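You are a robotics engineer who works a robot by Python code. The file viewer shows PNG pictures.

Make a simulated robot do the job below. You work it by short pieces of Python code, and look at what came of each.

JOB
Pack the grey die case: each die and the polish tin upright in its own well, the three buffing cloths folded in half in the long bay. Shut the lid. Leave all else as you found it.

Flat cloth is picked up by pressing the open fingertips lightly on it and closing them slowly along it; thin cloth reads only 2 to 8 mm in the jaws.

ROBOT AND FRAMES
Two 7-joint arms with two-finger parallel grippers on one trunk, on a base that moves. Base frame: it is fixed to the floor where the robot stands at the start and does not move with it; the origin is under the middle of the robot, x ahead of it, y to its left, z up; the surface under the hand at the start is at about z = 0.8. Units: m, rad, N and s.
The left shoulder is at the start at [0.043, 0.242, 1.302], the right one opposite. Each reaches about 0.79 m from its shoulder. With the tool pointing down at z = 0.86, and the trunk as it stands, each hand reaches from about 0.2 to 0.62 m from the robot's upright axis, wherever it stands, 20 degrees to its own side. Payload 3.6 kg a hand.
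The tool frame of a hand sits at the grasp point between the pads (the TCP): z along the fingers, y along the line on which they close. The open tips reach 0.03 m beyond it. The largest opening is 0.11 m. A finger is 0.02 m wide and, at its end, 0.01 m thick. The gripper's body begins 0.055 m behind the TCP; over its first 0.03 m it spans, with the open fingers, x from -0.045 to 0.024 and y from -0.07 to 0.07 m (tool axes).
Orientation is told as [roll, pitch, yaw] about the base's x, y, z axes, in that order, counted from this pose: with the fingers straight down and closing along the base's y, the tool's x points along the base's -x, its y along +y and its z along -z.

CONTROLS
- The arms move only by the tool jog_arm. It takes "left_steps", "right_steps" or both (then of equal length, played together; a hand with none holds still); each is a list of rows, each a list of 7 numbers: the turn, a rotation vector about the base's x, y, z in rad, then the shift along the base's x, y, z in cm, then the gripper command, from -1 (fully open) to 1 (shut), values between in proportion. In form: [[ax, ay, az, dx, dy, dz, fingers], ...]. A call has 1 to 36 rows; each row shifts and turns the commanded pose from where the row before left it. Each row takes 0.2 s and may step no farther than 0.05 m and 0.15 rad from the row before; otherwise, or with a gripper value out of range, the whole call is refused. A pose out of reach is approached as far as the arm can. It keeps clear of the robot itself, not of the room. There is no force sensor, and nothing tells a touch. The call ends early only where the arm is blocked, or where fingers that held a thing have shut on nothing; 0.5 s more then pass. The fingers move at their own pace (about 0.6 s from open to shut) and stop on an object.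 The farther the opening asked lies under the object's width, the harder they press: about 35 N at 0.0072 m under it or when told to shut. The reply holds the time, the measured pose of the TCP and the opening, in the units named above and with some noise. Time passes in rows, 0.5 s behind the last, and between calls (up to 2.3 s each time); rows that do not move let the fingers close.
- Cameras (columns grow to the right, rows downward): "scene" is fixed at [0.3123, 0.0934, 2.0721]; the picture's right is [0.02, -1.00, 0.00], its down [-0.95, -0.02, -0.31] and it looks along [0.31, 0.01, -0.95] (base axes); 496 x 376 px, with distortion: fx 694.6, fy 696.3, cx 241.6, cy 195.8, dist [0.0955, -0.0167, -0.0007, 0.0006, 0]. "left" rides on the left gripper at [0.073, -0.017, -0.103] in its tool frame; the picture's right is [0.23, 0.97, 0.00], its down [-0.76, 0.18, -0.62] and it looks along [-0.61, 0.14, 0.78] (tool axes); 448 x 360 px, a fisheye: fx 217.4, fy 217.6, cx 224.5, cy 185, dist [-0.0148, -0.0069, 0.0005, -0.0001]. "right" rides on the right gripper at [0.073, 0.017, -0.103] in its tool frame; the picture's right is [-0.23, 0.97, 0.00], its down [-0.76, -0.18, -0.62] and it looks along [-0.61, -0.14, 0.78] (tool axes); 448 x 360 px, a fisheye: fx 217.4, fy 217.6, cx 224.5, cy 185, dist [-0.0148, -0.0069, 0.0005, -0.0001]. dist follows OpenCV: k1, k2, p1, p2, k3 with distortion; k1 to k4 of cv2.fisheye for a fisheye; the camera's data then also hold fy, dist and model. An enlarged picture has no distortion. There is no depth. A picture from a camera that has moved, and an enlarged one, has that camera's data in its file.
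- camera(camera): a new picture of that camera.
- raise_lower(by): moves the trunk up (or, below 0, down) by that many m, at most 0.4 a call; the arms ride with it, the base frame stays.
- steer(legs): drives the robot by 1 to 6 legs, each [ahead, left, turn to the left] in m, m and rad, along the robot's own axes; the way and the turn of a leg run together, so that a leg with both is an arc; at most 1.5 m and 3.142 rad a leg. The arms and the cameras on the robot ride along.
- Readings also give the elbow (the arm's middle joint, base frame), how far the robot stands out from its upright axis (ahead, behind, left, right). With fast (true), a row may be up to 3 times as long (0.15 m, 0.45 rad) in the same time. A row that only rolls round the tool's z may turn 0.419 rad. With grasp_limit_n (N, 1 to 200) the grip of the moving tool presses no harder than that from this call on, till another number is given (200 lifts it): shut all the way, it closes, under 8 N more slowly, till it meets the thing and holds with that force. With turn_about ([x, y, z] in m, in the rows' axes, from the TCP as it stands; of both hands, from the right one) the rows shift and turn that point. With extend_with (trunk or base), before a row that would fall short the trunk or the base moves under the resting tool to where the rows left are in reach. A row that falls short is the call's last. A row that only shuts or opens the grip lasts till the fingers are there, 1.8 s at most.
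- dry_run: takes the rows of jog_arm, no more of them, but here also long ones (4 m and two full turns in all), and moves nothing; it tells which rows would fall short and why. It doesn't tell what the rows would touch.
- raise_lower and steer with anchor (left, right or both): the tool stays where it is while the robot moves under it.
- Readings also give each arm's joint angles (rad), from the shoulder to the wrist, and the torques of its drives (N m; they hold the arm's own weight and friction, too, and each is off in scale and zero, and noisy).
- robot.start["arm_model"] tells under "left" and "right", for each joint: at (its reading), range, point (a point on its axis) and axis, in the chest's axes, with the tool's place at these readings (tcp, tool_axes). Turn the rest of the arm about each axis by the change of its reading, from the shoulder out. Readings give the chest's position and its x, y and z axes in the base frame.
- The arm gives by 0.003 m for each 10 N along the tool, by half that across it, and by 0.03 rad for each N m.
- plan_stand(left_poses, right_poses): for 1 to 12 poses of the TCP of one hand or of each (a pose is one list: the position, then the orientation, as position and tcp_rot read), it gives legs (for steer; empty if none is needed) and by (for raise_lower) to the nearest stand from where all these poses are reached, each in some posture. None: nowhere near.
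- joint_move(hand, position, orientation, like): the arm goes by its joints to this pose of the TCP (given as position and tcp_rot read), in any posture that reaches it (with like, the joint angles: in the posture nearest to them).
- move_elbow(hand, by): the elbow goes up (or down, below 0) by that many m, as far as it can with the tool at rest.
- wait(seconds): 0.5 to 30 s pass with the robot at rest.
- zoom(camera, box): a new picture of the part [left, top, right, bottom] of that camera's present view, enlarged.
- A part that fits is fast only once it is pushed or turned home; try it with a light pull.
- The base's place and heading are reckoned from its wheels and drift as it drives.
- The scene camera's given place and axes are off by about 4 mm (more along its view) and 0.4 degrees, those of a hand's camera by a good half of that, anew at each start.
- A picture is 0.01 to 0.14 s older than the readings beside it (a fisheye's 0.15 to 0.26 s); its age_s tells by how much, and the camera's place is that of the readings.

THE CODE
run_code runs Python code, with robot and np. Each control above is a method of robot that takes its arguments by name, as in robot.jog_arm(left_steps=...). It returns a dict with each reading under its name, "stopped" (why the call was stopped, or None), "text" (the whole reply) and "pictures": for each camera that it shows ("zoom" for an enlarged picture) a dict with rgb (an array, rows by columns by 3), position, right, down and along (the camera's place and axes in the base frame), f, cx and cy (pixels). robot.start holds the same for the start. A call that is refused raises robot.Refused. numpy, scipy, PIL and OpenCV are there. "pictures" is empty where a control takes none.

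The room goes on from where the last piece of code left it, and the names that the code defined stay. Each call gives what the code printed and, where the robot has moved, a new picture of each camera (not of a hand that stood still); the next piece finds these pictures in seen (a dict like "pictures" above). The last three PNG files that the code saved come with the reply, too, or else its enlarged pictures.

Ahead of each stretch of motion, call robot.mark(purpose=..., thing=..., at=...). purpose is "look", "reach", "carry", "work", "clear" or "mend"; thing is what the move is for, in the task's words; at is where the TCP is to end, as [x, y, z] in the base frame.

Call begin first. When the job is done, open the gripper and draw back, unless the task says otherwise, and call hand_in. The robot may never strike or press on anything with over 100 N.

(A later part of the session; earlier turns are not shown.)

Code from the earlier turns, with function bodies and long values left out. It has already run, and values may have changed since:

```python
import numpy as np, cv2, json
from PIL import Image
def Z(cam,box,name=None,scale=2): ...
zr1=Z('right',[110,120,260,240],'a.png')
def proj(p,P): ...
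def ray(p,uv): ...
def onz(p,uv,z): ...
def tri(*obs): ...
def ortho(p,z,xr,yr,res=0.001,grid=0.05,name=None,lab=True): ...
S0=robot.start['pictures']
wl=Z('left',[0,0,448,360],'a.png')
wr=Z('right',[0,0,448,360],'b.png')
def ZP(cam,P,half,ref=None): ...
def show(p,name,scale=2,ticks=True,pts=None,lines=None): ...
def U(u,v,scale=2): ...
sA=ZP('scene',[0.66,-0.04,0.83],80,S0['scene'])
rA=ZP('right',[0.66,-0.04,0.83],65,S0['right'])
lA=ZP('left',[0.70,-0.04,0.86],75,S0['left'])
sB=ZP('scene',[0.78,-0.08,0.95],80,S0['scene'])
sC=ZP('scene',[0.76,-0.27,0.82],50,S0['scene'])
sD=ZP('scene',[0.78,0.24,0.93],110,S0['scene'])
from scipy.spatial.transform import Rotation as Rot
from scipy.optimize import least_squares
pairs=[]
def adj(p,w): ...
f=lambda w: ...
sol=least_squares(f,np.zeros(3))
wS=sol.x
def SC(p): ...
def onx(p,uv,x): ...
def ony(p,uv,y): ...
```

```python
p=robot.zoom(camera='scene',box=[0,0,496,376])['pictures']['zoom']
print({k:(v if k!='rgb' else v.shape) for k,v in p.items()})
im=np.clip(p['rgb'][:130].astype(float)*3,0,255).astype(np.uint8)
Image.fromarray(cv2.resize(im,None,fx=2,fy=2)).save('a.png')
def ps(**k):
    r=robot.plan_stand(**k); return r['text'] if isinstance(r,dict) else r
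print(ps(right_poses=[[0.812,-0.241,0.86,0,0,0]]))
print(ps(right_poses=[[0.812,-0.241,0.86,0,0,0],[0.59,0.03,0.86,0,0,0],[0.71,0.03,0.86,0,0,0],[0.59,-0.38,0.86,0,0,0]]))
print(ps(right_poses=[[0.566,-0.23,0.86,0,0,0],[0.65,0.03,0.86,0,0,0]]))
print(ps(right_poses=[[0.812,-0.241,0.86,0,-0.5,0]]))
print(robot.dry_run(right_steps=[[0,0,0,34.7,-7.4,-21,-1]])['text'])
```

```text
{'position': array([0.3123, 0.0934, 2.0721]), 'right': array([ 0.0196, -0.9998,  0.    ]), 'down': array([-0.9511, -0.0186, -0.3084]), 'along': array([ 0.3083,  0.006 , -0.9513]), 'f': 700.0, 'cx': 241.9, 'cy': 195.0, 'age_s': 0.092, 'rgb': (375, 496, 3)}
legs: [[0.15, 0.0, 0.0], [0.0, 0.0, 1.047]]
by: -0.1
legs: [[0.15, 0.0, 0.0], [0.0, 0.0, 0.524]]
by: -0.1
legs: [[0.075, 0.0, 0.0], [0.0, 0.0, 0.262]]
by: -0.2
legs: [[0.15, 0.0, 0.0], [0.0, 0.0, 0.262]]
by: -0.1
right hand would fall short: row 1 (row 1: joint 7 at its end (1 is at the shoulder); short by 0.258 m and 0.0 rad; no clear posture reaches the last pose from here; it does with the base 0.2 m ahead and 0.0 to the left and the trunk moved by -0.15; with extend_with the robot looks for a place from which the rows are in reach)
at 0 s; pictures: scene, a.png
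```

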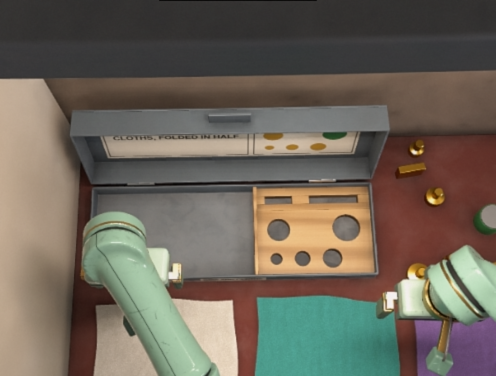

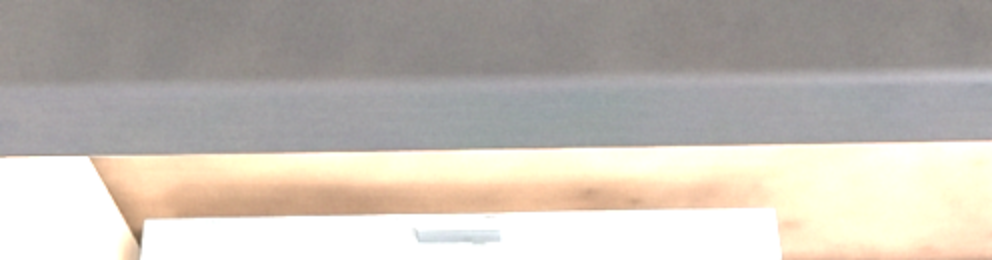

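```python
from scipy import ndimage as ndi
def samp(p,P):
    uv=proj(p,P); im=p['rgb'].astype(float)
    return np.stack([ndi.map_coordinates(im[...,c],[uv[...,1],uv[...,0]],order=1,mode='nearest') for c in range(3)],-1)
def fitwell(p,c,r,z,search=0.004,angs=None,verbose=False):
    c=np.array(c[:2],float)
    for it in range(3):
        a=np.linspace(0,2*np.pi,72,endpoint=False) if angs is None else np.radians(angs)
        rr=r+np.linspace(-search,search,81)
        P=np.stack([c[0]+np.cos(a)[:,None]*rr,c[1]+np.sin(a)[:,None]*rr,np.full((len(a),len(rr)),z)],-1)
        s=samp(p,P)[...,0]; g=ndi.gaussian_filter1d(s,1.5,axis=1,order=1)
        i=g.argmax(1); pts=P[np.arange(len(a)),i][:,:2]
        sol=least_squares(lambda q:np.linalg.norm(pts-q[:2],axis=1)-q[2],[c[0],c[1],r],loss='cauchy',f_scale=0.0002)
        c=sol.x[:2]; r=sol.x[2]; search=max(0.0015,search/2)
    return c,r,float(np.mean(np.abs(sol.fun)<0.0004))
ZI=0.817
W0={}
for nm,uv,r in [('w1',(244,581),.011),('w2',(406,578),.0145),('w3',(591,575),.018),('w4',(258,402),.021),('wt',(676,388),.026)]:
    c=onz(SC(sA),U(*uv),ZI); c,r,q=fitwell(SC(sA),c,r,ZI); W0[nm]=(c,r); print(nm,c,'dia %.4f'%(2*r),q)
for nm in('w1','w3','wt'): print('right cam',nm,fitwell(rA,W0[nm][0],W0[nm][1],ZI))
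sl=[onz(SC(sA),U(*uv),ZI) for uv in [(168,195),(339,192),(341,241),(170,245)]]
ll=[onz(SC(sA),U(*uv),ZI) for uv in [(443,190),(745,185),(748,235),(445,239)]]
for s in(sl,ll): s=np.array(s); print(s.mean(0),np.linalg.norm(s[0]-s[1]),np.linalg.norm(s[2]-s[3]),np.linalg.norm(s[1]-s[2]),np.degrees(np.arctan2(s[1][0]-s[0][0],-(s[1][1]-s[0][1]))))
b=np.array([onz(SC(sC),U(*uv),0.83) for uv in [(113,258),(363,215),(381,281),(130,322)]]); print('short bar',b.mean(0),np.linalg.norm(b[0]-b[1]),np.linalg.norm(b[1]-b[2]),np.degrees(np.arctan2(b[1][0]-b[0][0],-(b[1][1]-b[0][1]))))
print('die3 dia',np.linalg.norm(onz(SC(sC),U(386,545),0.816)-onz(SC(sC),U(566,550),0.816)),'stem',np.linalg.norm(onz(SC(sC),U(466,510),0.838)-onz(SC(sC),U(551,510),0.838)))
print('die2 dia',np.linalg.norm(onz(SC(sC),U(223,78),0.816)-onz(SC(sC),U(362,78),0.816)))
print('die4 dia',np.linalg.norm(onz(zr1,U(534,260),0.816)-onz(zr1,U(654,255),0.816)))
print('die1 dia',np.linalg.norm(onz(zr1,U(442,350),0.816)-onz(zr1,U(496,356),0.816)))
print('tin',[ (z,onz(zr1,U(340,581),z),np.linalg.norm(onz(zr1,U(278,570),z)-onz(zr1,U(403,585),z))) for z in(0.83,0.835,0.84)], onz(zr1,U(358,477),0.8))
print('div',[onz(SC(sA),U(*uv),0.829) for uv in [(99,137),(118,137),(113,676),(131,676)]])
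print('case',[onz(SC(sA),U(*uv),0.831) for uv in [(873,670),(862,662),(830,110),(818,116)]],[onz(SC(sD),U(*uv),0.831) for uv in [(170,580),(178,586)]])
```

```text
w1 [0.5891 0.0305] dia 0.0222 1.0
w2 [ 0.5908 -0.0175] dia 0.0292 1.0
w3 [ 0.5927 -0.0725] dia 0.0361 1.0
w4 [0.6443 0.0264] dia 0.0430 0.9861111111111112
wt [ 0.6507 -0.0996] dia 0.0520 1.0
right cam w1 (array([0.5896, 0.0305]), np.float64(0.011123683815559329), 0.9305555555555556)
right cam w3 (array([ 0.5939, -0.0729]), np.float64(0.018184972423164768), 0.9027777777777778)
right cam wt (array([ 0.6523, -0.1001]), np.float64(0.026117971742537126), 0.9166666666666666)
[0.702  0.0273 0.817 ] 0.052245221289822466 0.05206834261395607 0.015641086632955402 1.9785646264064738
[ 0.7056 -0.0766  0.817 ] 0.09238380111148665 0.09233597718547529 0.015977683671174987 1.919325442196288
short bar [ 0.766  -0.2249  0.83  ] 0.04916529448477515 0.013593249673446262 11.16031062423281
die3 dia 0.034199956569967487 stem 0.015927157983640697
die2 dia 0.027040313390666405
die4 dia 0.041651749359905295
die1 dia 0.0196716757908639
tin [(0.83, array([ 0.6776, -0.3706,  0.83  ]), np.float64(0.050574668775123705)), (0.835, array([ 0.6735, -0.3674,  0.835 ]), np.float64(0.04984339826073501)), (0.84, array([ 0.6693, -0.3642,  0.84  ]), np.float64(0.04911212774634622))] [ 0.6487 -0.3578  0.8   ]
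div [array([0.7233, 0.0751, 0.829 ]), array([0.7234, 0.0694, 0.829 ]), array([0.5576, 0.0693, 0.829 ]), array([0.5577, 0.0641, 0.829 ])]
case [array([ 0.5625, -0.1524,  0.831 ]), array([ 0.5648, -0.1493,  0.831 ]), array([ 0.7349, -0.1469,  0.831 ]), array([ 0.7329, -0.1432,  0.831 ])] [array([0.7169, 0.3767, 0.831 ]), array([0.7143, 0.3732, 0.831 ])]
at 0 s; pictures: none, as the robot has not moved
```

```python
R0=np.diag([-1.,1,-1])
def Rtool(rpy): return Rot.from_euler('xyz',rpy).as_matrix()@R0
def rpy_of(R): return Rot.from_matrix(R@R0.T).as_euler('xyz')
AM=robot.start['arm_model']
def chest(st):
    return np.array(st['chest position']),np.array(st['chest axes']).T
def fk(hand,q,ch):
    m=AM[hand]; R=np.eye(3); t=np.zeros(3); pts=[]
    for i in range(7):
        a=np.array(m['axis'][i]);a/=np.linalg.norm(a); p=np.array(m['point'][i]); pts.append(R@p+t)
        Ri=Rot.from_rotvec(a*(q[i]-m['at'][i])).as_matrix()
        t=R@(p-Ri@p)+t; R=R@Ri
    tcp=R@np.array(m['tcp'])+t; Rt=R@np.array(m['tool_axes']).T
    c,C=ch
    return C@tcp+c, C@Rt, np.array(pts)@C.T+c
ST=robot.start
for h in('left','right'):
    p,R,pts=fk(h,ST[h+'_joint angles'],chest(ST)); print(p,rpy_of(R),ST[h+'_position']); print(pts)
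for z in (1.3,1.2,1.1,1.0,0.9):
  for x in (0.80,0.85,0.9,0.95,1.0):
    d=(np.array([x,-0.242,z])-ST['right_position'])*100
    t=robot.dry_run(right_steps=[[0,-1.57,0,*d,-1]])['text']; print(z,x,t[:330])
```

```text
[0.5101 0.2548 1.0353] [-0.0011  0.0081  0.001 ] [0.5111, 0.2545, 1.0352]
[[0.0427 0.1739 1.3017]
 [0.0427 0.2419 1.3017]
 [0.1051 0.2046 1.2428]
 [0.2722 0.1319 1.119 ]
 [0.3613 0.1629 1.1401]
 [0.5116 0.255  1.2253]
 [0.5112 0.2549 1.1703]]
[ 0.4639 -0.1677  1.0722] [-0.007   0.0059  0.0033] [0.4646, -0.1673, 1.0724]
[[ 0.0427 -0.1735  1.3016]
 [ 0.0427 -0.2415  1.3016]
 [ 0.1174 -0.2978  1.3051]
 [ 0.3094 -0.406   1.3087]
 [ 0.3769 -0.3383  1.294 ]
 [ 0.465  -0.1664  1.2621]
 [ 0.4647 -0.1667  1.2071]]
1.3 0.8 right hand would fall short: row 1 (row 1: joint 5 at its end (1 is at the shoulder); short by 0.062 m and 0.244 rad; another posture of the arm reaches the last pose; with extend_with the robot looks for a place from which the rows are in reach)
1.3 0.85 right hand would fall short: row 1 (row 1: the arm is stretched; short by 0.016 m and 0.052 rad; the last pose is in reach with the trunk moved by -0.1 m; with extend_with the robot looks for a place from which the rows are in reach)
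1.3 0.9 right hand would fall short: row 1 (row 1: the arm is stretched; short by 0.081 m and 0.244 rad; no clear posture reaches the last pose from here; it does with the base 0.1 m ahead and 0.0 to the left and the trunk moved by -0.15; with extend_with the robot looks for a place from which the rows are in reach)
1.3 0.95 right hand would fall short: row 1 (row 1: the arm is stretched; short by 0.147 m and 0.419 rad; no clear posture reaches the last pose from here; it does with the base 0.2 m ahead and 0.0 to the left; with extend_with the robot looks for a place from which the rows are in reach)
1.3 1.0 right hand would fall short: row 1 (row 1: joint 7 at its end (1 is at the shoulder); short by 0.215 m and 0.576 rad; no clear posture reaches the last pose from here; it does with the base 0.2 m ahead and 0.0 to the left and the trunk moved by -0.15; with extend_with the robot looks for a place from which the rows are in reach)
1.2 0.8 right hand would fall short: row 1 (row 1: joint 5 at its end (1 is at the shoulder); short by 0.095 m and 0.401 rad; another posture of the arm reaches the last pose; with extend_with the robot looks for a place from which the rows are in reach)
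1.2 0.85 right hand would fall short: row 1 (row 1: joint 5 at its end (1 is at the shoulder); short by 0.083 m and 0.314 rad; the last pose is in reach with the trunk moved by -0.1 m; with extend_with the robot looks for a place from which the rows are in reach)
1.2 0.9 right hand would fall short: row 1 (row 1: the arm is stretched; short by 0.079 m and 0.262 rad; the last pose is in reach with the trunk moved by -0.3 m; with extend_with the robot looks for a place from which the rows are in reach)
1.2 0.95 right hand would fall short: row 1 (row 1: the arm is stretched; short by 0.141 m and 0.454 rad; no clear posture reaches the last pose from here; it does with the base 0.1 m ahead and 0.0 to the left and the trunk moved by -0.3; with extend_with the robot looks for a place from which the rows are in reach)
1.2 1.0 right hand would fall short: row 1 (row 1: joint 7 at its end (1 is at the shoulder); short by 0.205 m and 0.576 rad; no clear posture reaches the last pose from here; it does with the base 0.2 m ahead and 0.0 to the left and the trunk moved by -0.15; with extend_with the robot looks for a place from which the rows are in reach)
1.1 0.8 right hand would fall short: row 1 (row 1: joint 5 at its end (1 is at the shoulder); short by 0.12 m and 0.559 rad; another posture of the arm reaches the last pose; with extend_with the robot looks for a place from which the rows are in reach)
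1.1 0.85 right hand would fall short: row 1 (row 1: joint 5 at its end (1 is at the shoulder); short by 0.115 m and 0.471 rad; the last pose is in reach with the trunk moved by -0.2 m; with extend_with the robot looks for a place from which the rows are in reach)
1.1 0.9 right hand would fall short: row 1 (row 1: the arm is stretched; short by 0.094 m and 0.332 rad; the last pose is in reach with the trunk moved by -0.25 m; with extend_with the robot looks for a place from which the rows are in reach)
1.1 0.95 right hand would fall short: row 1 (row 1: the arm is stretched; short by 0.151 m and 0.489 rad; the last pose is in reach with the trunk moved by -0.4 m; with extend_with the robot looks for a place from which the rows are in reach)
1.1 1.0 right hand would fall short: row 1 (row 1: the arm is stretched; short by 0.211 m and 0.611 rad; no clear posture reaches the last pose from here; it does with the base 0.2 m ahead and 0.0 to the left and the trunk moved by -0.15; with extend_with the robot looks for a place from which the rows are in reach)
1.0 0.8 right hand would fall short: row 1 (row 1: joint 5 at its end (1 is at the shoulder); short by 0.142 m and 0.646 rad; the last pose is in reach with the trunk moved by -0.15 m; with extend_with the robot looks for a place from which the rows are in reach)
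1.0 0.85 right hand would fall short: row 1 (row 1: joint 5 at its end (1 is at the shoulder); short by 0.131 m and 0.541 rad; the last pose is in reach with the trunk moved by -0.25 m; with extend_with the robot looks for a place from which the rows are in reach)
1.0 0.9 right hand would fall short: row 1 (row 1: the arm is stretched; short by 0.12 m and 0.419 rad; the last pose is in reach with the trunk moved by -0.35 m; with extend_with the robot looks for a place from which the rows are in reach)
1.0 0.95 right hand would fall short: row 1 (row 1: the arm is stretched; short by 0.173 m and 0.559 rad; the last pose is in reach with the trunk moved by -0.35 m; with extend_with the robot looks for a place from which the rows are in reach)
1.0 1.0 right hand would fall short: row 1 (row 1: the arm is stretched; short by 0.23 m and 0.663 rad; no clear posture reaches the last pose from here; it does with the base 0.2 m ahead and 0.0 to the left and the trunk moved by -0.15; with extend_with the robot looks for a place from which the rows are in reach)
0.9 0.8 right hand would fall short: row 1 (row 1: joint 5 at its end (1 is at the shoulder); short by 0.17 m and 0.698 rad; the last pose is in reach with the trunk moved by -0.2 m; with extend_with the robot looks for a place from which the rows are in reach)
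0.9 0.85 right hand would fall short: row 1 (row 1: joint 5 at its end (1 is at the shoulder); short by 0.17 m and 0.628 rad; the last pose is in reach with the trunk moved by -0.25 m; with extend_with the robot looks for a place from which the rows are in reach)
0.9 0.9 right hand would fall short: row 1 (row 1: the arm is stretched; short by 0.157 m and 0.524 rad; the last pose is in reach with the trunk moved by -0.35 m; with extend_with the robot looks for a place from which the rows are in reach)
0.9 0.95 right hand would fall short: row 1 (row 1: the arm is stretched; short by 0.207 m and 0.628 rad; the last pose is in reach with the trunk moved by -0.35 m; with extend_with the robot looks for a place from which the rows are in reach)
0.9 1.0 right hand would fall short: row 1 (row 1: the arm is stretched; short by 0.26 m and 0.716 rad; no clear posture reaches the last pose from here; it does with the base 0.2 m ahead and 0.0 to the left and the trunk moved by -0.3; with extend_with the robot looks for a place from which the rows are in reach)
at 0 s; pictures: scene
```

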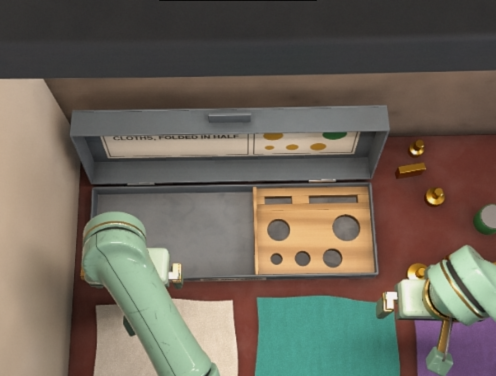

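```python
LO=np.array([r[0] for r in AM['left']['range']]);HI=np.array([r[1] for r in AM['left']['range']])
_AX={h:np.array(AM[h]['axis'])/np.linalg.norm(AM[h]['axis'],axis=1)[:,None] for h in AM}
_PT={h:np.array(AM[h]['point']) for h in AM}; _AT={h:np.array(AM[h]['at']) for h in AM}
def rod(a,t):
    K=np.array([[0,-a[2],a[1]],[a[2],0,-a[0]],[-a[1],a[0],0]]); return np.eye(3)+np.sin(t)*K+(1-np.cos(t))*K@K
def fkj(hand,q,ch):
    c,C=ch; R=C.copy(); t=c.copy(); pts=[];ax=[]
    for i in range(7):
        a=_AX[hand][i];p=_PT[hand][i]; pts.append(R@p+t); ax.append(R@a)
        Ri=rod(a,q[i]-_AT[hand][i]); t=R@(p-Ri@p)+t; R=R@Ri
    tcp=R@np.array(AM[hand]['tcp'])+t; Rt=R@np.array(AM[hand]['tool_axes']).T
    pts=np.array(pts);ax=np.array(ax)
    J=np.vstack([np.cross(ax,tcp-pts).T,ax.T])
    return tcp,Rt,pts,J
def ik(hand,p,R,q0,ch,it=60,lim=True):
    q=np.array(q0,float)
    for k in range(it):
        t,Rt,pts,J=fkj(hand,q,ch)
        e=np.r_[p-t,Rot.from_matrix(R@Rt.T).as_rotvec()]
        if np.linalg.norm(e[:3])<3e-4 and np.linalg.norm(e[3:])<2e-3: return q,True,pts
        Wt=np.diag([1,1,1,.3,.3,.3]); Jw=Wt@J; ew=Wt@e
        dq=Jw.T@np.linalg.solve(Jw@Jw.T+1e-4*np.eye(6),ew)
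        if lim:
            bad=((q+dq>HI)&(q>=HI-1e-6))|((q+dq<LO)&(q<=LO+1e-6))
            if bad.any():
                Jw[:,bad]=0; dq=Jw.T@np.linalg.solve(Jw@Jw.T+1e-4*np.eye(6),ew)
        dq*=min(1,0.4/max(1e-9,np.abs(dq).max())); q=q+dq
        if lim: q=np.clip(q,LO,HI)
    return q,False,pts
def mkchest(bx,by_,hd,dz):
    a=-dz; x=0.0234+0.27*a+0.3*a*a; pit=0.064+1.0*a
    Rz=Rot.from_euler('z',hd).as_matrix()
    return Rz@np.array([x,0,1.3027+dz])+[bx,by_,0], Rz@Rot.from_euler('y',pit).as_matrix()
rng=np.random.default_rng(0)
def sols(hand,p,rpy,ch,n=40):
    out=[]
    for i in range(n):
        q,ok,pts=ik(hand,np.array(p),Rtool(rpy),rng.uniform(LO,HI),ch)
        if ok: out.append((q,pts[3],np.minimum(q-LO,HI-q).min()))
    return sorted(out,key=lambda o:(np.sign(o[0][5]),o[1][2]))
ch=mkchest(0.1,0,0,-0.15)
for h,p,rpy in [('right',[0.644,0.026,0.87],[0,-0.5,0]),('right',[0.62,0.125,0.86],[0,0,1.57]),('left',[0.62,0.32,0.86],[0,0,1.57]),('left',[0.39,0.32,0.83],[0,0,1.57])]:
    print(h,p,rpy)
    for q,e,m in sols(h,p,rpy,ch,30): print('  ',q.round(2),e.round(2),round(m,2))
r=robot.dry_run(left_steps=[[0,0,1.57,-10,0,-10,-1]]); print(r)
print(robot.dry_run(right_steps=[[0,0,1.3,7,-6,-10,-1]])['text'])
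```

```text
right [0.644, 0.026, 0.87] [0, -0.5, 0]
   [ 0.65 -0.4  -0.48  1.58  0.33 -2.1   1.16] [ 0.33 -0.11  0.9 ] 0.0
   [ 0.75 -0.26 -0.63  1.58  0.57 -2.18  1.38] [ 0.36 -0.15  0.9 ] 0.14
   [ 2.12 -0.14 -2.36  1.58  1.59 -0.95  2.12] [ 0.49 -0.18  1.23] 0.21
   [ 2.14 -0.15 -2.38  1.58  1.6  -0.93  2.12] [ 0.48 -0.17  1.23] 0.18
   [ 0.68 -0.35 -0.53  1.58  2.08  2.13  2.9 ] [ 0.34 -0.12  0.9 ] 0.05
   [ 0.94 -0.06 -0.9   1.58  2.52  2.19 -2.99] [ 0.41 -0.2   0.93] 0.01
   [ 1.55  0.14 -1.65  1.58 -2.83  1.71 -2.14] [ 0.49 -0.26  1.07] 0.03
   [ 1.57  0.13 -1.67  1.58 -2.8   1.69 -2.11] [ 0.49 -0.25  1.08] 0.06
   [ 1.66  0.12 -1.78  1.58 -2.68  1.59 -2.01] [ 0.5  -0.25  1.1 ] 0.18
right [0.62, 0.125, 0.86] [0, 0, 1.57]
   [ 1.25 -0.4  -0.91  0.82  1.36 -2.18  0.14] [ 0.44 -0.1   1.02] 0.0
   [ 1.85 -0.39 -2.2   0.82  2.49 -1.37 -0.1 ] [ 0.47 -0.1   1.15] 0.01
   [ 1.87 -0.4  -2.23  0.82  2.52 -1.35 -0.12] [ 0.47 -0.1   1.15] 0.0
   [ 1.38 -0.33 -1.21  0.82 -2.86  2.02  1.96] [ 0.46 -0.11  1.05] 0.0
   [ 1.45 -0.31 -1.35  0.82 -2.65  1.92  2.04] [ 0.46 -0.12  1.06] 0.09
   [ 1.49 -0.31 -1.43  0.82 -2.53  1.87  2.08] [ 0.47 -0.12  1.07] 0.1
   [ 1.5  -0.3  -1.46  0.82 -2.49  1.85  2.1 ] [ 0.47 -0.12  1.07] 0.1
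left [0.62, 0.32, 0.86] [0, 0, 1.57]
   [ 0.96 -0.35  0.67  1.66  0.42 -2.72  2.  ] [0.41 0.15 0.94] 0.05
   [ 0.97 -0.36  0.69  1.66  0.35 -2.68  1.94] [0.41 0.15 0.95] 0.04
   [ 0.98 -0.37  0.7   1.66  0.33 -2.67  1.92] [0.41 0.15 0.95] 0.03
   [ 1.   -0.4   0.75  1.66  0.22 -2.59  1.82] [0.41 0.14 0.96] 0.0
   [-0.96  2.39  0.63  1.66  2.15 -1.06  2.52] [0.42 0.44 1.22] 0.17
   [ 2.12 -0.39  2.4   1.66 -1.62 -1.03  0.83] [0.48 0.14 1.23] 0.01
   [-0.84  2.56  0.36  1.66  2.34 -0.84  2.34] [0.43 0.4  1.26] 0.01
   [-0.84  2.57  0.36  1.66  2.35 -0.83  2.33] [0.44 0.4  1.26] 0.0
   [ 0.92 -0.3   0.6   1.66  1.16  2.86  2.72] [0.4  0.16 0.93] 0.0
   [ 0.92 -0.3   0.6   1.66  1.16  2.86  2.72] [0.4  0.16 0.93] 0.0
   [ 0.84  0.61 -0.41  1.66  2.86  2.64 -2.24] [0.36 0.41 0.95] 0.0
   [ 1.01  0.81 -0.76  1.66 -2.86  2.23 -1.79] [0.37 0.45 1.  ] 0.0
   [ 1.24  0.92 -1.12  1.66 -2.53  1.95 -1.55] [0.38 0.47 1.05] 0.33
   [ 1.52  0.97 -1.52  1.66 -2.26  1.71 -1.39] [0.38 0.48 1.1 ] 0.61
   [ 1.82  0.94 -1.93  1.66 -2.    1.47 -1.28] [0.4  0.48 1.15] 0.63
   [ 2.14  0.79 -2.44  1.66 -1.63  1.12 -1.19] [0.42 0.45 1.21] 0.12
   [-0.85  2.55  0.38  1.66 -1.25  0.85 -1.24] [0.43 0.41 1.25] 0.01
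   [-0.84  2.56  0.36  1.66 -1.24  0.84 -1.24] [0.44 0.4  1.26] 0.0
   [-0.84  2.57  0.36  1.66 -1.23  0.83 -1.24] [0.44 0.4  1.26] 0.0
left [0.39, 0.32, 0.83] [0, 0, 1.57]
   [-0.06  0.65  0.09  2.48  2.05 -2.86 -2.9 ] [0.15 0.43 0.9 ] 0.0
   [ 2.13 -0.4   2.55  2.48 -0.8  -0.96 -0.3 ] [0.47 0.14 1.23] 0.0
   [ 2.14 -0.4   2.55  2.48 -0.8  -0.95 -0.3 ] [0.47 0.14 1.23] 0.01
   [ 2.15 -0.38  2.56  2.48 -0.8  -0.94 -0.32] [0.47 0.14 1.23] 0.0
   [-0.06  0.66  0.09  2.48  2.64  2.83 -2.31] [0.15 0.44 0.91] 0.03
   [-0.07  0.69  0.08  2.48  2.71  2.77 -2.23] [0.15 0.44 0.91] 0.03
   [-0.03  1.16 -0.17  2.48 -2.82  2.01 -1.36] [0.19 0.53 1.02] 0.03
   [ 0.6   1.44 -0.92  2.48 -2.56  1.61 -1.  ] [0.23 0.55 1.1 ] 0.03
   [ 0.83  1.46 -1.17  2.48 -2.54  1.57 -0.97] [0.23 0.55 1.1 ] 0.03
   [ 1.08  1.47 -1.43  2.48 -2.52  1.54 -0.94] [0.24 0.55 1.11] 0.03
   [ 1.44  1.46 -1.8   2.48 -2.5   1.5  -0.91] [0.24 0.55 1.12] 0.03
   [ 2.15 -0.38  2.56  2.48  1.85  0.94  2.33] [0.47 0.14 1.23] 0.0
{'stopped': None, 'text': "left hand would fall short: row 1 (row 1: the arm would meet the robot's body; short by 0.123 m and 1.361 rad; another posture of the arm reaches the last pose; with extend_with the robot looks for a place from which the rows are in reach)", 'left hand would fall short': "row 1 (row 1: the arm would meet the robot's body; short by 0.123 m and 1.361 rad; another posture of the arm reaches the last pose; with extend_with the robot looks for a place from which the rows are in reach)", 'pictures': {}}
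right hand would fall short: row 1 (row 1: joint 7 at its end (1 is at the shoulder); short by 0.087 m and 0.82 rad; another posture of the arm reaches the last pose; with extend_with the robot looks for a place from which the rows are in reach)
at 0 s; pictures: scene
```

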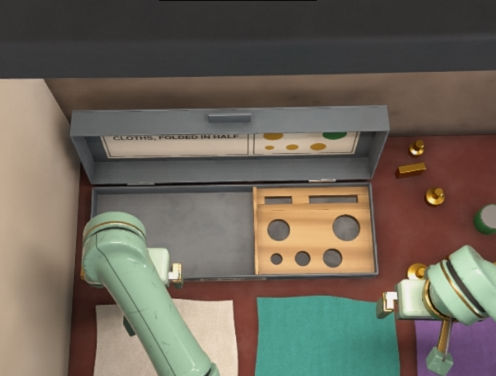

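```python
def sub1(w,p,q):
    a=p-w*(w@p); b=q-w*(w@q); return np.arctan2(w@np.cross(a,b),a@b)
def dec3(a1,a2,a3,R):
    # R = rot(a1,t1) rot(a2,t2) rot(a3,t3)
    v=R@a3; c=a1@a2; den=c*c-1
    al=(c*(a2@a3)-a1@v)/den; be=(c*(a1@v)-a2@a3)/den; n=np.cross(a1,a2)
    g2=(1-al*al-be*be-2*al*be*c)/(n@n)
    if g2<0: return []
    out=[]
    for s in(1,-1):
        z=al*a1+be*a2+s*np.sqrt(g2)*n
        t2=sub1(a2,a3,z); t1=sub1(a1,z,v)
        R3=(rod(a1,t1)@rod(a2,t2)).T@R; u=np.cross(a3,[.3,.5,.8]); t3=sub1(a3,u,R3@u)
        out.append(np.array([t1,t2,t3]))
    return out
def wrap(q,lo): return (q-lo+0.02)%(2*np.pi)+lo-0.02
def aik(hand,p,R,ch,sw=np.radians(np.arange(-180,180,10))):
    c,C=ch; P=_PT[hand];A=_AX[hand];at=_AT[hand]
    S,E0,Wr0=P[1],P[3],P[5]; Rt0=np.array(AM[hand]['tool_axes']).T
    Rc=C.T@R; Rd=Rc@Rt0.T
    Wp=C.T@(np.array(p)-c)+Rd@(Wr0-np.array(AM[hand]['tcp']))
    l1=np.linalg.norm(E0-S);l2=np.linalg.norm(Wr0-E0); d=np.linalg.norm(Wp-S)
    cs=(d*d-l1*l1-l2*l2)/(2*l1*l2)
    if abs(cs)>1: return []
    f0=np.arccos((E0-S)@(Wr0-E0)/l1/l2); dq4=np.arccos(cs)-f0
    R4=rod(A[3],dq4); W1=E0+R4@(Wr0-E0)
    def fr(a,b):
        x=a/np.linalg.norm(a); y=b-x*(x@b); y/=np.linalg.norm(y); return np.array([x,y,np.cross(x,y)]).T
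    F0=fr(W1-S,E0-S); n=(Wp-S)/d; dn=C.T@np.array([0,0,-1.]); dn=dn-n*(n@dn); dn/=np.linalg.norm(dn)
    sgn=1 if hand=='left' else -1
    out=[]
    for s in sw:
        e=rod(n,sgn*s)@dn; Rs=fr(n,e)@F0.T
        for t in dec3(A[0],A[1],A[2],Rs):
            q123=wrap(at[:3]+t,LO[:3])
            if np.any(q123>HI[:3]+.01): continue
            for u in dec3(A[4],A[5],A[6],(Rs@R4).T@Rd):
                q=np.r_[q123,at[3]+dq4,wrap(at[4:]+u,-np.pi*np.ones(3))]
                m=np.minimum(q-LO,HI-q).min()
                if m>-0.012: out.append(dict(sw=round(np.degrees(s)),q=q,m=m,e=C@(S+Rs@(E0-S))+c,w=C@Wp+c))
    return out
for h in('left','right'):
    o=aik(h,ST[h+'_position'],Rtool(ST[h+'_tcp_rot']),chest(ST))
    for s in o: print(h,s['sw'],s['q'].round(2),s['e'].round(2),round(s['m'],2))
```

```text
left 40 [ 0.87  0.46 -0.54  1.51  1.94 -2.71  1.67] [0.27 0.37 1.12] 0.15
left 40 [ 0.87  0.46 -0.54  1.51  2.77  2.71  2.49] [0.27 0.37 1.12] 0.1
left 50 [ 0.95  0.55 -0.71  1.51  1.91 -2.49  1.57] [0.27 0.39 1.14] 0.38
left 60 [ 1.05  0.63 -0.9   1.51  1.92 -2.29  1.5 ] [0.27 0.41 1.17] 0.57
left 70 [ 1.17  0.7  -1.1   1.51  1.94 -2.11  1.44] [0.28 0.42 1.2 ] 0.76
left 80 [ 1.31  0.74 -1.33  1.51  1.97 -1.93  1.38] [0.28 0.43 1.23] 0.89
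left 90 [ 1.47  0.75 -1.57  1.51  2.01 -1.76  1.32] [0.29 0.43 1.26] 0.85
left 90 [ 1.47  0.75 -1.57  1.51 -2.22  1.76 -2.91] [0.29 0.43 1.26] 0.09
left 100 [ 1.63  0.74 -1.8   1.51  2.06 -1.6   1.25] [0.29 0.43 1.29] 0.76
left 100 [ 1.63  0.74 -1.8   1.51 -2.03  1.6  -2.84] [0.29 0.43 1.29] 0.16
left 110 [ 1.77  0.7  -2.03  1.51  2.12 -1.44  1.18] [0.3  0.42 1.32] 0.54
left 110 [ 1.77  0.7  -2.03  1.51 -1.84  1.44 -2.79] [0.3  0.42 1.32] 0.21
left 120 [ 1.89  0.64 -2.24  1.51  2.2  -1.29  1.1 ] [0.3  0.41 1.35] 0.33
left 120 [ 1.89  0.64 -2.24  1.51 -1.66  1.29 -2.76] [0.3  0.41 1.35] 0.24
left 130 [ 1.99  0.56 -2.42  1.51  2.3  -1.15  1.  ] [0.31 0.39 1.38] 0.14
left 130 [ 1.99  0.56 -2.42  1.51 -1.46  1.15 -2.76] [0.31 0.39 1.38] 0.14
right 50 [ 1.    0.46 -0.81  1.74  2.27 -2.81  2.17] [ 0.29 -0.36  1.15] 0.05
right 60 [ 1.11  0.54 -0.98  1.74  2.14 -2.49  1.97] [ 0.29 -0.38  1.18] 0.37
right 70 [ 1.24  0.6  -1.17  1.74  2.09 -2.25  1.85] [ 0.3  -0.4   1.21] 0.61
right 70 [ 1.24  0.6  -1.17  1.74 -2.67  2.25 -2.91] [ 0.3  -0.4   1.21] 0.09
right 80 [ 1.4   0.64 -1.38  1.74  2.08 -2.04  1.76] [ 0.3  -0.41  1.24] 0.77
right 80 [ 1.4   0.64 -1.38  1.74 -2.43  2.04 -2.75] [ 0.3  -0.41  1.24] 0.25
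right 90 [ 1.56  0.65 -1.59  1.74  2.08 -1.85  1.67] [ 0.31 -0.41  1.28] 0.77
right 90 [ 1.56  0.65 -1.59  1.74 -2.23  1.85 -2.64] [ 0.31 -0.41  1.28] 0.37
right 100 [ 1.72  0.64 -1.8   1.74  2.11 -1.66  1.59] [ 0.31 -0.4   1.32] 0.76
right 100 [ 1.72  0.64 -1.8   1.74 -2.04  1.66 -2.55] [ 0.31 -0.4   1.32] 0.45
right 110 [ 1.86  0.59 -2.01  1.74  2.14 -1.48  1.51] [ 0.31 -0.39  1.35] 0.56
right 110 [ 1.86  0.59 -2.01  1.74 -1.85  1.48 -2.49] [ 0.31 -0.39  1.35] 0.51
right 120 [ 2.    0.53 -2.2   1.74  2.2  -1.31  1.42] [ 0.31 -0.38  1.39] 0.37
right 120 [ 2.    0.53 -2.2   1.74 -1.67  1.31 -2.46] [ 0.31 -0.38  1.39] 0.37
right 130 [ 2.11  0.44 -2.37  1.74  2.28 -1.15  1.31] [ 0.31 -0.36  1.42] 0.2
right 130 [ 2.11  0.44 -2.37  1.74 -1.49  1.15 -2.46] [ 0.31 -0.36  1.42] 0.2
right 140 [ 2.2   0.35 -2.52  1.74  2.39 -1.    1.19] [ 0.31 -0.33  1.44] 0.05
right 140 [ 2.2   0.35 -2.52  1.74 -1.29  1.   -2.49] [ 0.31 -0.33  1.44] 0.05
at 0 s; pictures: none, as the robot has not moved
```

```python
from scipy.spatial.transform import Slerp
CMD={h:[np.array(ST[h+'_position']),Rtool(ST[h+'_tcp_rot']),-1.0] for h in('left','right')}
def G(gap): return float(np.clip(1-2*gap/0.11,-1,1))
def asR(r): 
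    r=np.array(r,float); return Rtool(r) if r.shape==(3,) else r
def dense(start,wps,n=60):
    P=[start[0]];Q=[start[1]];Gs=[start[2]]
    for w in wps:
        p0,r0,g0=P[-1],Q[-1],Gs[-1]
        p1=p0 if w[0] is None else np.array(w[0],float); r1=r0 if w[1] is None else asR(w[1]); g1=g0 if w[2] is None else w[2]
        rv=Rot.from_matrix(r1@r0.T).as_rotvec()
        for t in np.linspace(0,1,n+1)[1:]:
            P.append(p0+(p1-p0)*t);Q.append(Rot.from_rotvec(rv*t).as_matrix()@r0);Gs.append(g0+(g1-g0)*t)
    return np.array(P),np.array(Q),np.array(Gs)
def plan(wd,v=0.04,w=0.12,ease=True,blend=0.03,nmin=1,vend=0.4):
    # wd: {hand: [ (pos,rot,grip), ...]} same number of waypoints
    D={h:dense(CMD[h],wd[h]) for h in wd}
    ds=np.max([np.maximum(np.linalg.norm(np.diff(P,axis=0),axis=1)/v,Rot.from_matrix(Q[1:]@Q[:-1].transpose(0,2,1)).magnitude()/w) for P,Q,_ in D.values()],axis=0)+1e-6
    s=np.r_[0,np.cumsum(ds)]; L=s[-1]
    for N in range(max(nmin,int(np.ceil(L))),400):
        wt=np.ones(N)
        if ease and N>=3:
            wt[0]=0.5; wt[-1]=vend
            if N>=5: wt[-2]=(1+vend)/2
        if L/wt.sum()<=1.0: break
    sk=np.r_[0,np.cumsum(wt)]/wt.sum()*L
    out={}
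    for h,(P,Q,Gs) in D.items():
        su=np.linspace(0,L,400); Pu=np.stack([np.interp(su,s,P[:,i]) for i in range(3)],1)
        if blend>0 and len(wd[h])>1:
            k=int(min(190,blend/v/L*400)); 
            if k>0:
                Pe=np.vstack([2*Pu[0]-Pu[k:0:-1],Pu,2*Pu[-1]-Pu[-2:-k-2:-1]]); Pu=ndi.uniform_filter1d(Pe,2*k+1,axis=0)[k:-k]
        Pk=np.stack([np.interp(sk,su,Pu[:,i]) for i in range(3)],1); Qk=Slerp(s,Rot.from_matrix(Q))(np.clip(sk,0,L)).as_matrix(); Gk=np.interp(sk,s,Gs)
        rows=[[*map(float,Rot.from_matrix(Qk[i+1]@Qk[i].T).as_rotvec()),*map(float,(Pk[i+1]-Pk[i])*100),float(np.clip(Gk[i+1],-1,1))] for i in range(N)]
        out[h]=dict(rows=rows,P=Pk,Q=Qk,G=Gk)
    return out
def dry(pl): return robot.dry_run(**{h+'_steps':pl[h]['rows'] for h in pl})['text']
def rep(r,hands=('left','right')):
    print('t',r['time_s'],'stopped',r['stopped'],'base',r['robot x, y, heading'],'chest',r['chest position'],'out',r['stands out'])
    for h in hands:
        print(' ',h,r[h+'_position'],r[h+'_tcp_rot'],'gap',r[h+'_finger_gap'],'q',r[h+'_joint angles'],'elb',r[h+'_elbow'],'| cmd err mm',((np.array(r[h+'_position'])-CMD[h][0])*1000).round(1))
def sync(r,hands=('left','right')):
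    for h in hands: CMD[h][0]=np.array(r[h+'_position']);CMD[h][1]=Rtool(r[h+'_tcp_rot'])
def run(pl,**kw):
    global ST
    r=robot.jog_arm(**{h+'_steps':pl[h]['rows'] for h in pl},**kw); ST=r
    for h in pl: CMD[h]=[pl[h]['P'][-1].copy(),pl[h]['Q'][-1].copy(),float(pl[h]['G'][-1])]
    rep(r,list(pl))
    if r['stopped'] or 'short' in r['text']: print(r['text'][:600]); sync(r,list(pl))
    return r
def go(wd,check=True,kw={},**k):
    pl=plan(wd,**k)
    if check:
        t=dry(pl)
        if 'short' in t: raise RuntimeError(t)
    return run(pl,**kw)
rl=[0.35,0.45,0.0]; pl_=np.array([0.36,-0.33,1.22])+Rtool(rl)[:,2]*0.19
print(pl_)
pl=plan({'right':[(pl_,rl,None)]}); print(len(pl['right']['rows']),dry(pl))
for s in aik('right',pl_,Rtool(rl),chest(ST)): print(s['sw'],s['q'].round(2),s['e'].round(2),round(s['m'],2))
```

```text
[ 0.2824 -0.2648  1.0593]
7 every row is in reach
-140 [ 2.2  -0.35  2.55  2.14 -1.75 -1.36 -0.72] [ 0.31 -0.15  1.44] 0.02
-140 [ 2.2  -0.35  2.55  2.14  0.62  1.36  1.65] [ 0.31 -0.15  1.44] 0.02
60 [ 0.42  0.96 -0.37  2.14  2.72 -2.53  2.02] [ 0.13 -0.49  1.14] 0.15
70 [ 0.55  1.09 -0.57  2.14  2.57 -2.24  1.79] [ 0.14 -0.51  1.17] 0.29
70 [ 0.55  1.09 -0.57  2.14 -2.17  2.24 -2.96] [ 0.14 -0.51  1.17] 0.04
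80 [ 0.79  1.2  -0.88  2.14  2.5  -2.    1.61] [ 0.15 -0.52  1.21] 0.36
80 [ 0.79  1.2  -0.88  2.14 -1.97  2.   -2.86] [ 0.15 -0.52  1.21] 0.14
90 [ 1.19  1.27 -1.35  2.14  2.47 -1.79  1.46] [ 0.15 -0.53  1.26] 0.37
90 [ 1.19  1.27 -1.35  2.14 -1.79  1.79 -2.8 ] [ 0.15 -0.53  1.26] 0.2
100 [ 1.68  1.26 -1.91  2.14  2.47 -1.6   1.31] [ 0.17 -0.53  1.3 ] 0.37
100 [ 1.68  1.26 -1.91  2.14 -1.62  1.6  -2.78] [ 0.17 -0.53  1.3 ] 0.22
110 [ 2.04  1.18 -2.35  2.14  2.5  -1.42  1.17] [ 0.18 -0.52  1.34] 0.22
110 [ 2.04  1.18 -2.35  2.14 -1.45  1.42 -2.78] [ 0.18 -0.52  1.34] 0.22
110 [-1.1   1.96  0.79  2.14  2.5  -1.42  1.17] [ 0.18 -0.52  1.34] 0.05
110 [-1.1   1.96  0.79  2.14 -1.45  1.42 -2.78] [ 0.18 -0.52  1.34] 0.05
120 [-0.89  2.08  0.52  2.14  2.56 -1.25  1.01] [ 0.19 -0.51  1.38] 0.26
120 [-0.89  2.08  0.52  2.14 -1.28  1.25 -2.82] [ 0.19 -0.51  1.38] 0.18
130 [-0.78  2.22  0.33  2.14  2.65 -1.11  0.84] [ 0.21 -0.49  1.41] 0.21
130 [-0.78  2.22  0.33  2.14 -1.09  1.11 -2.9 ] [ 0.21 -0.49  1.41] 0.11
140 [-0.72  2.36  0.19  2.14  2.78 -0.98  0.65] [ 0.22 -0.46  1.44] 0.08
140 [-0.72  2.36  0.19  2.14 -0.88  0.98 -3.01] [ 0.22 -0.46  1.44] -0.01
at 0 s; pictures: scene
```

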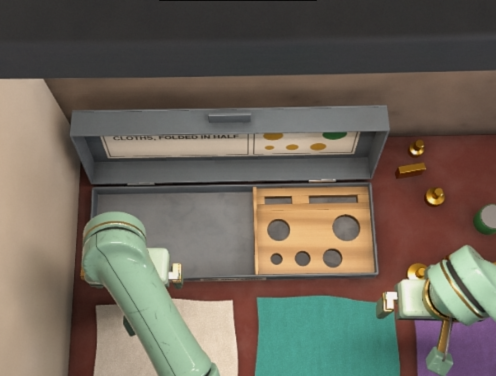

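```python
robot.mark(purpose='look',thing='room for the base before the table',at=[float(x) for x in pl_])
r=run(pl); print(r['text'])
look1=Z('right',[0,0,448,360],'a.png'); look1raw=robot.camera(camera='right')['pictures']['right']
```

```text
t 1.9 stopped None base [0.0028, 0.0008, -0.001] chest [0.0232, -0.0001, 1.3027] out [0.56, 0.27, 0.33, 0.6]
  right [0.282, -0.2646, 1.0593] [0.351, 0.448, 0.002] gap 0.1099 q [1.494, 1.272, -1.698, 2.147, -1.682, 1.669, -2.78] elb [0.1612, -0.5311, 1.2812] | cmd err mm [-0.4  0.2  0. ]
time_s: 1.9
left_position: [0.511, 0.2545, 1.0356]
left_tcp_rot: [-0.002, 0.009, 0.002]
left_finger_gap: 0.1099
left_joint angles: [0.88, -0.41, 0.565, 1.518, 1.185, 2.747, 1.4]
left_joint torques: [12.89, -1.2, -3.08, 4.33, -0.01, -0.08, 0.17]
left_elbow: [0.273, 0.1322, 1.119]
right_position: [0.282, -0.2646, 1.0593]
right_tcp_rot: [0.351, 0.448, 0.002]
right_finger_gap: 0.1099
right_joint angles: [1.494, 1.272, -1.698, 2.147, -1.682, 1.669, -2.78]
right_joint torques: [13.63, 0.04, 9.61, 2.06, 0.26, 0.37, 0.07]
right_elbow: [0.1612, -0.5311, 1.2812]
right joints allow a turn about the tool's z of: [5.76, -0.175]
trunk travel left (down, up): [-0.416, 0.347]
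robot x, y, heading: [0.0028, 0.0008, -0.001]
stands out: [0.56, 0.27, 0.33, 0.6]
chest position: [0.0232, -0.0001, 1.3027]
chest axes: [[0.998, 0.0001, -0.0639], [0.0, 1.0, 0.0002], [0.0639, -0.0002, 0.998]]
at 2 s; pictures: scene, right, a.png
```

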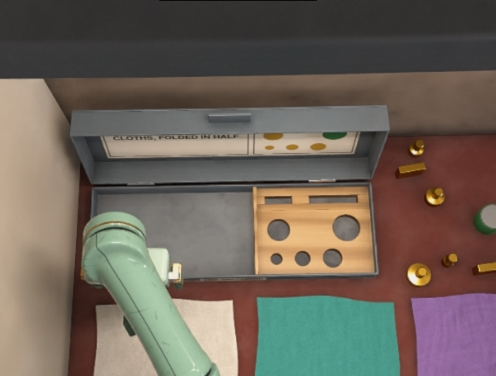

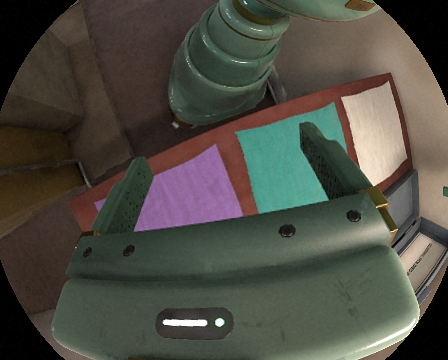

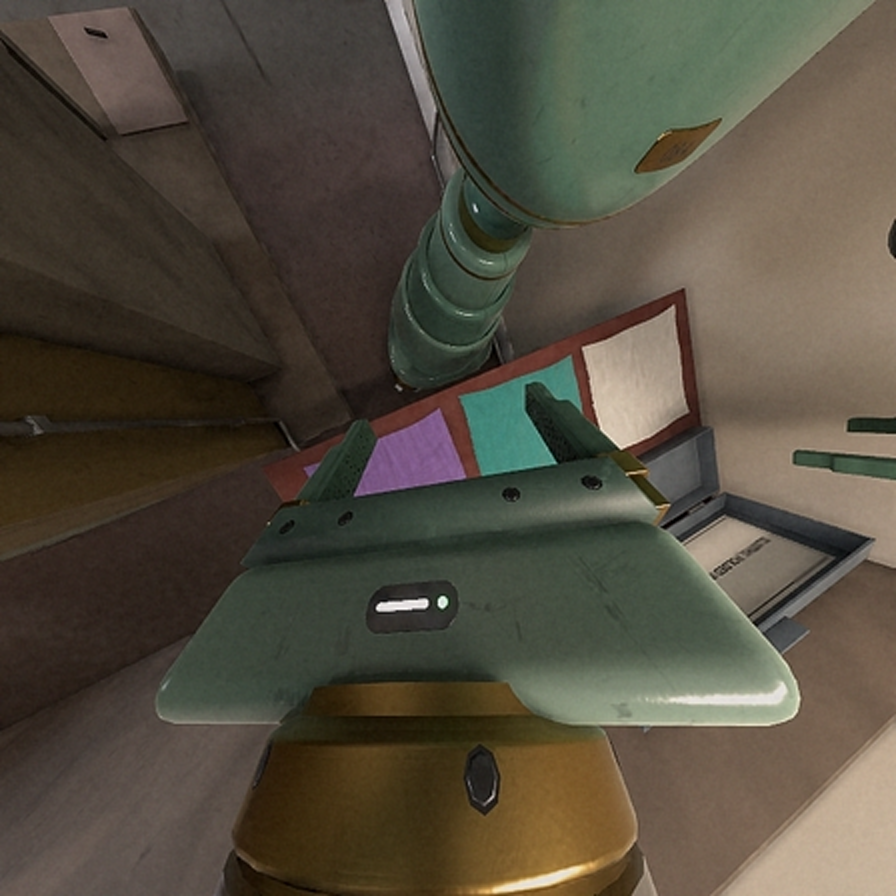

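```python
lk2=Z('right',[120,0,320,200])
def gam(p,g=0.55):
    q=dict(p); q['rgb']=(255*(p['rgb']/255.)**g).astype(np.uint8); return q
def circ(c,r,z,n=48):
    a=np.linspace(0,2*np.pi,n+1); return np.stack([c[0]+r*np.cos(a),c[1]+r*np.sin(a),np.full(n+1,z)],1)
show(gam(lk2),'a.png',lines=[circ((0,0),0.27,0.0),[[0,0,0],[0,0,1.0]]])
ortho(gam(look1),0.0,(-1.3,1.0),(-1.3,0.7),res=0.0025,grid=0.2,name='b.png')
ortho(look1,0.8,(0.0,0.8),(-0.6,0.5),name='c.png');
sE=ZP('scene',[0.60,-0.29,0.82],50,S0['scene'])
print(look1['position'])
```

```text
[ 0.2604 -0.2843  1.1835]
at 2 s; pictures: a.png, b.png, c.png
```

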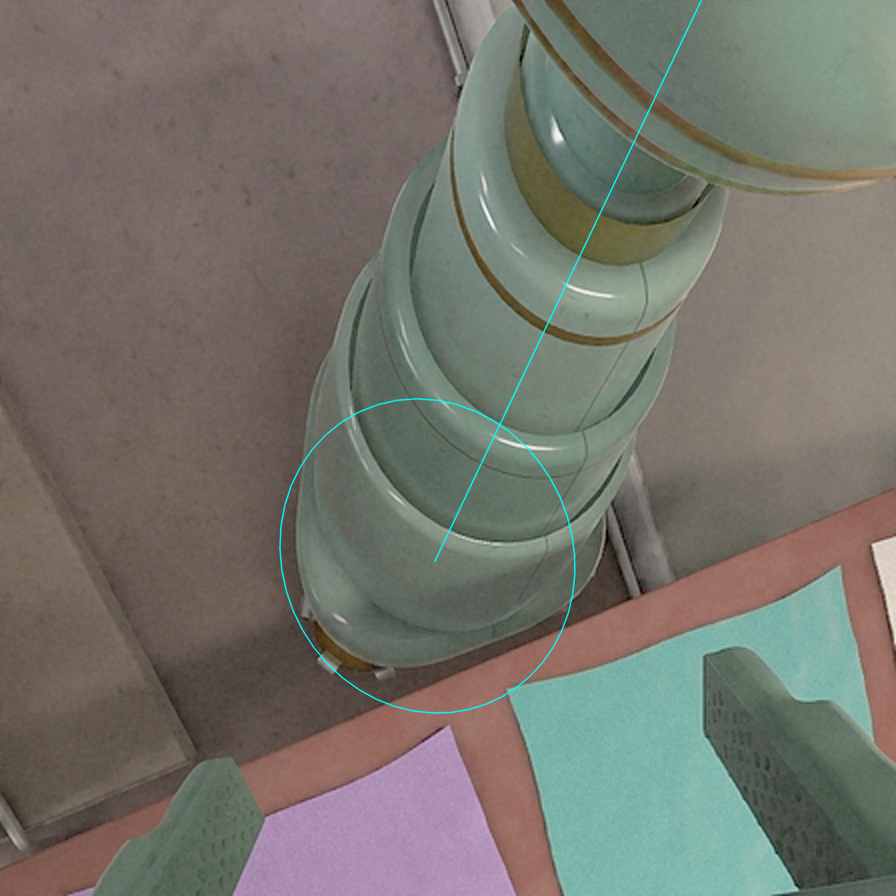

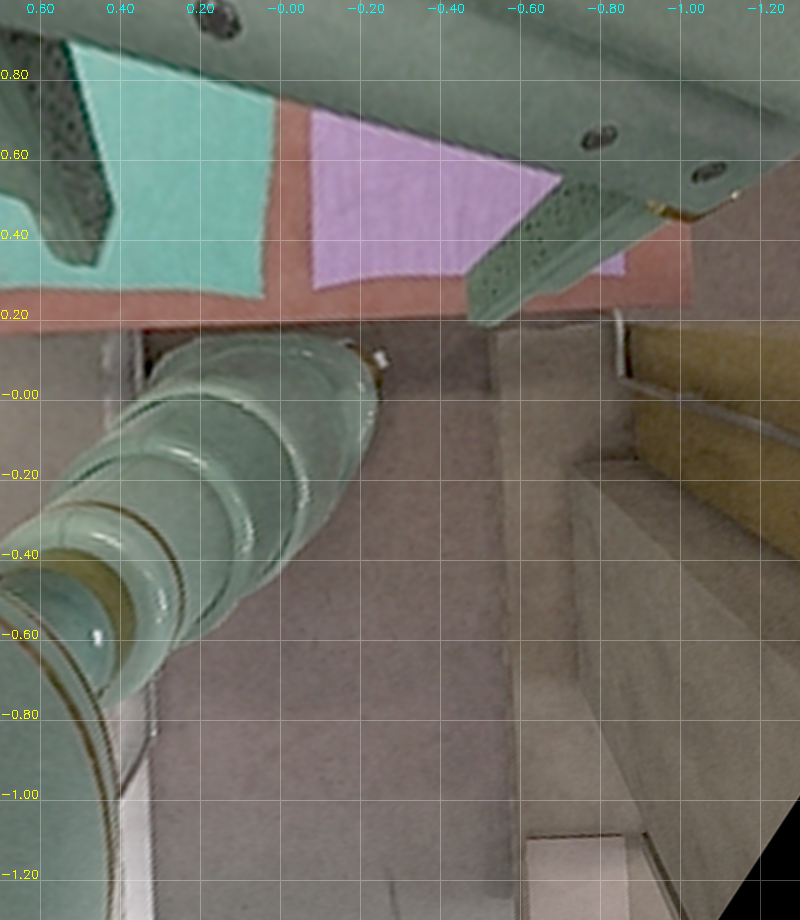

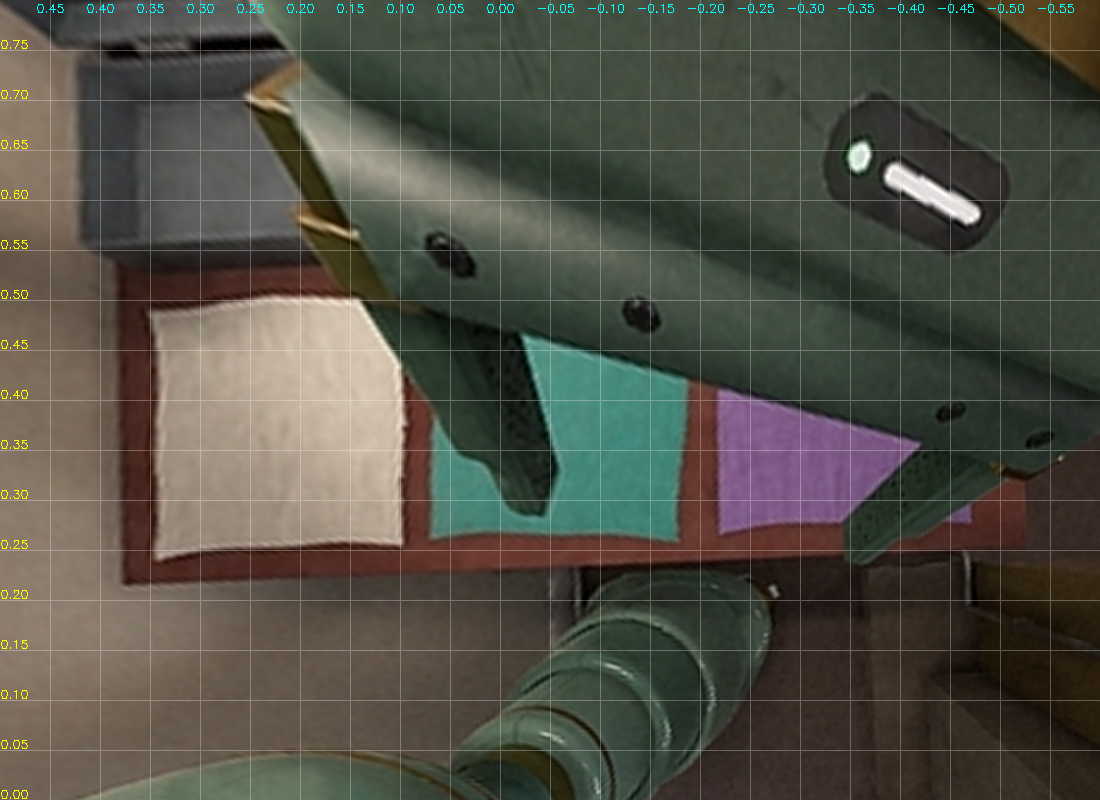

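```python
def fitring(p,uvs,cy=0.0,x0=(0,0.7,0.12)):
    def f(v):
        P=np.array([onz(p,U(*uv),v[1]) for uv in uvs]); return (np.hypot(P[:,0]-v[0],P[:,1]-cy)-v[2])/(p['position'][2]-v[1])
    s=least_squares(f,x0); return s.x,np.abs(s.fun).max()
print(fitring(lk2,[(452,160),(462,225),(500,292),(545,328),(600,342),(650,330),(685,303)]))
print(fitring(lk2,[(400,230),(403,325),(440,400),(515,440),(590,440),(650,400)]))
print(fitring(lk2,[(352,350),(365,445),(420,515),(500,542),(570,525),(620,475)]))
print(fitring(lk2,[(507,120),(530,205),(575,252),(625,265),(675,250),(700,215)]))
pl_=np.array([0.175,-0.33,1.0])
pl=plan({'right':[(pl_,[0.3,0.45,-0.15],None)]}); t=dry(pl); print(len(pl['right']['rows']),t)
if 'short' not in t:
    robot.mark(purpose='look',thing='room for the base under the table',at=[float(x) for x in pl_])
    r=run(pl)
    look2=Z('right',[0,0,448,360]); show(gam(look2),'a.png'); lk3=Z('right',[110,60,330,280]); show(gam(lk3),'b.png')
    ortho(gam(look2),0.0,(-0.8,1.0),(-1.3,0.7),res=0.0025,grid=0.2,name='c.png')
```

```text
(array([-0.017 ,  0.7517,  0.0906]), np.float64(0.0013787052410219828))
(array([-0.0199,  0.654 ,  0.1165]), np.float64(0.00786478581637847))
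(array([-0.0203,  0.517 ,  0.1484]), np.float64(0.0031604004478299496))
(array([ 106.1379, -212.7447,  274.5306]), np.float64(0.07791435033412006))
5 every row is in reach
t 3.3 stopped None base [0.0028, 0.0008, -0.001] chest [0.023, -0.0, 1.3027] out [0.56, 0.27, 0.33, 0.62]
  right [0.1743, -0.3303, 1.0009] [0.3, 0.447, -0.15] gap 0.1099 q [1.297, 1.667, -1.819, 2.34, -1.826, 1.447, -2.8] elb [0.039, -0.555, 1.2961] | cmd err mm [-0.7 -0.3  0.9]
at 3 s; pictures: scene, right, a.png, b.png, c.png
```

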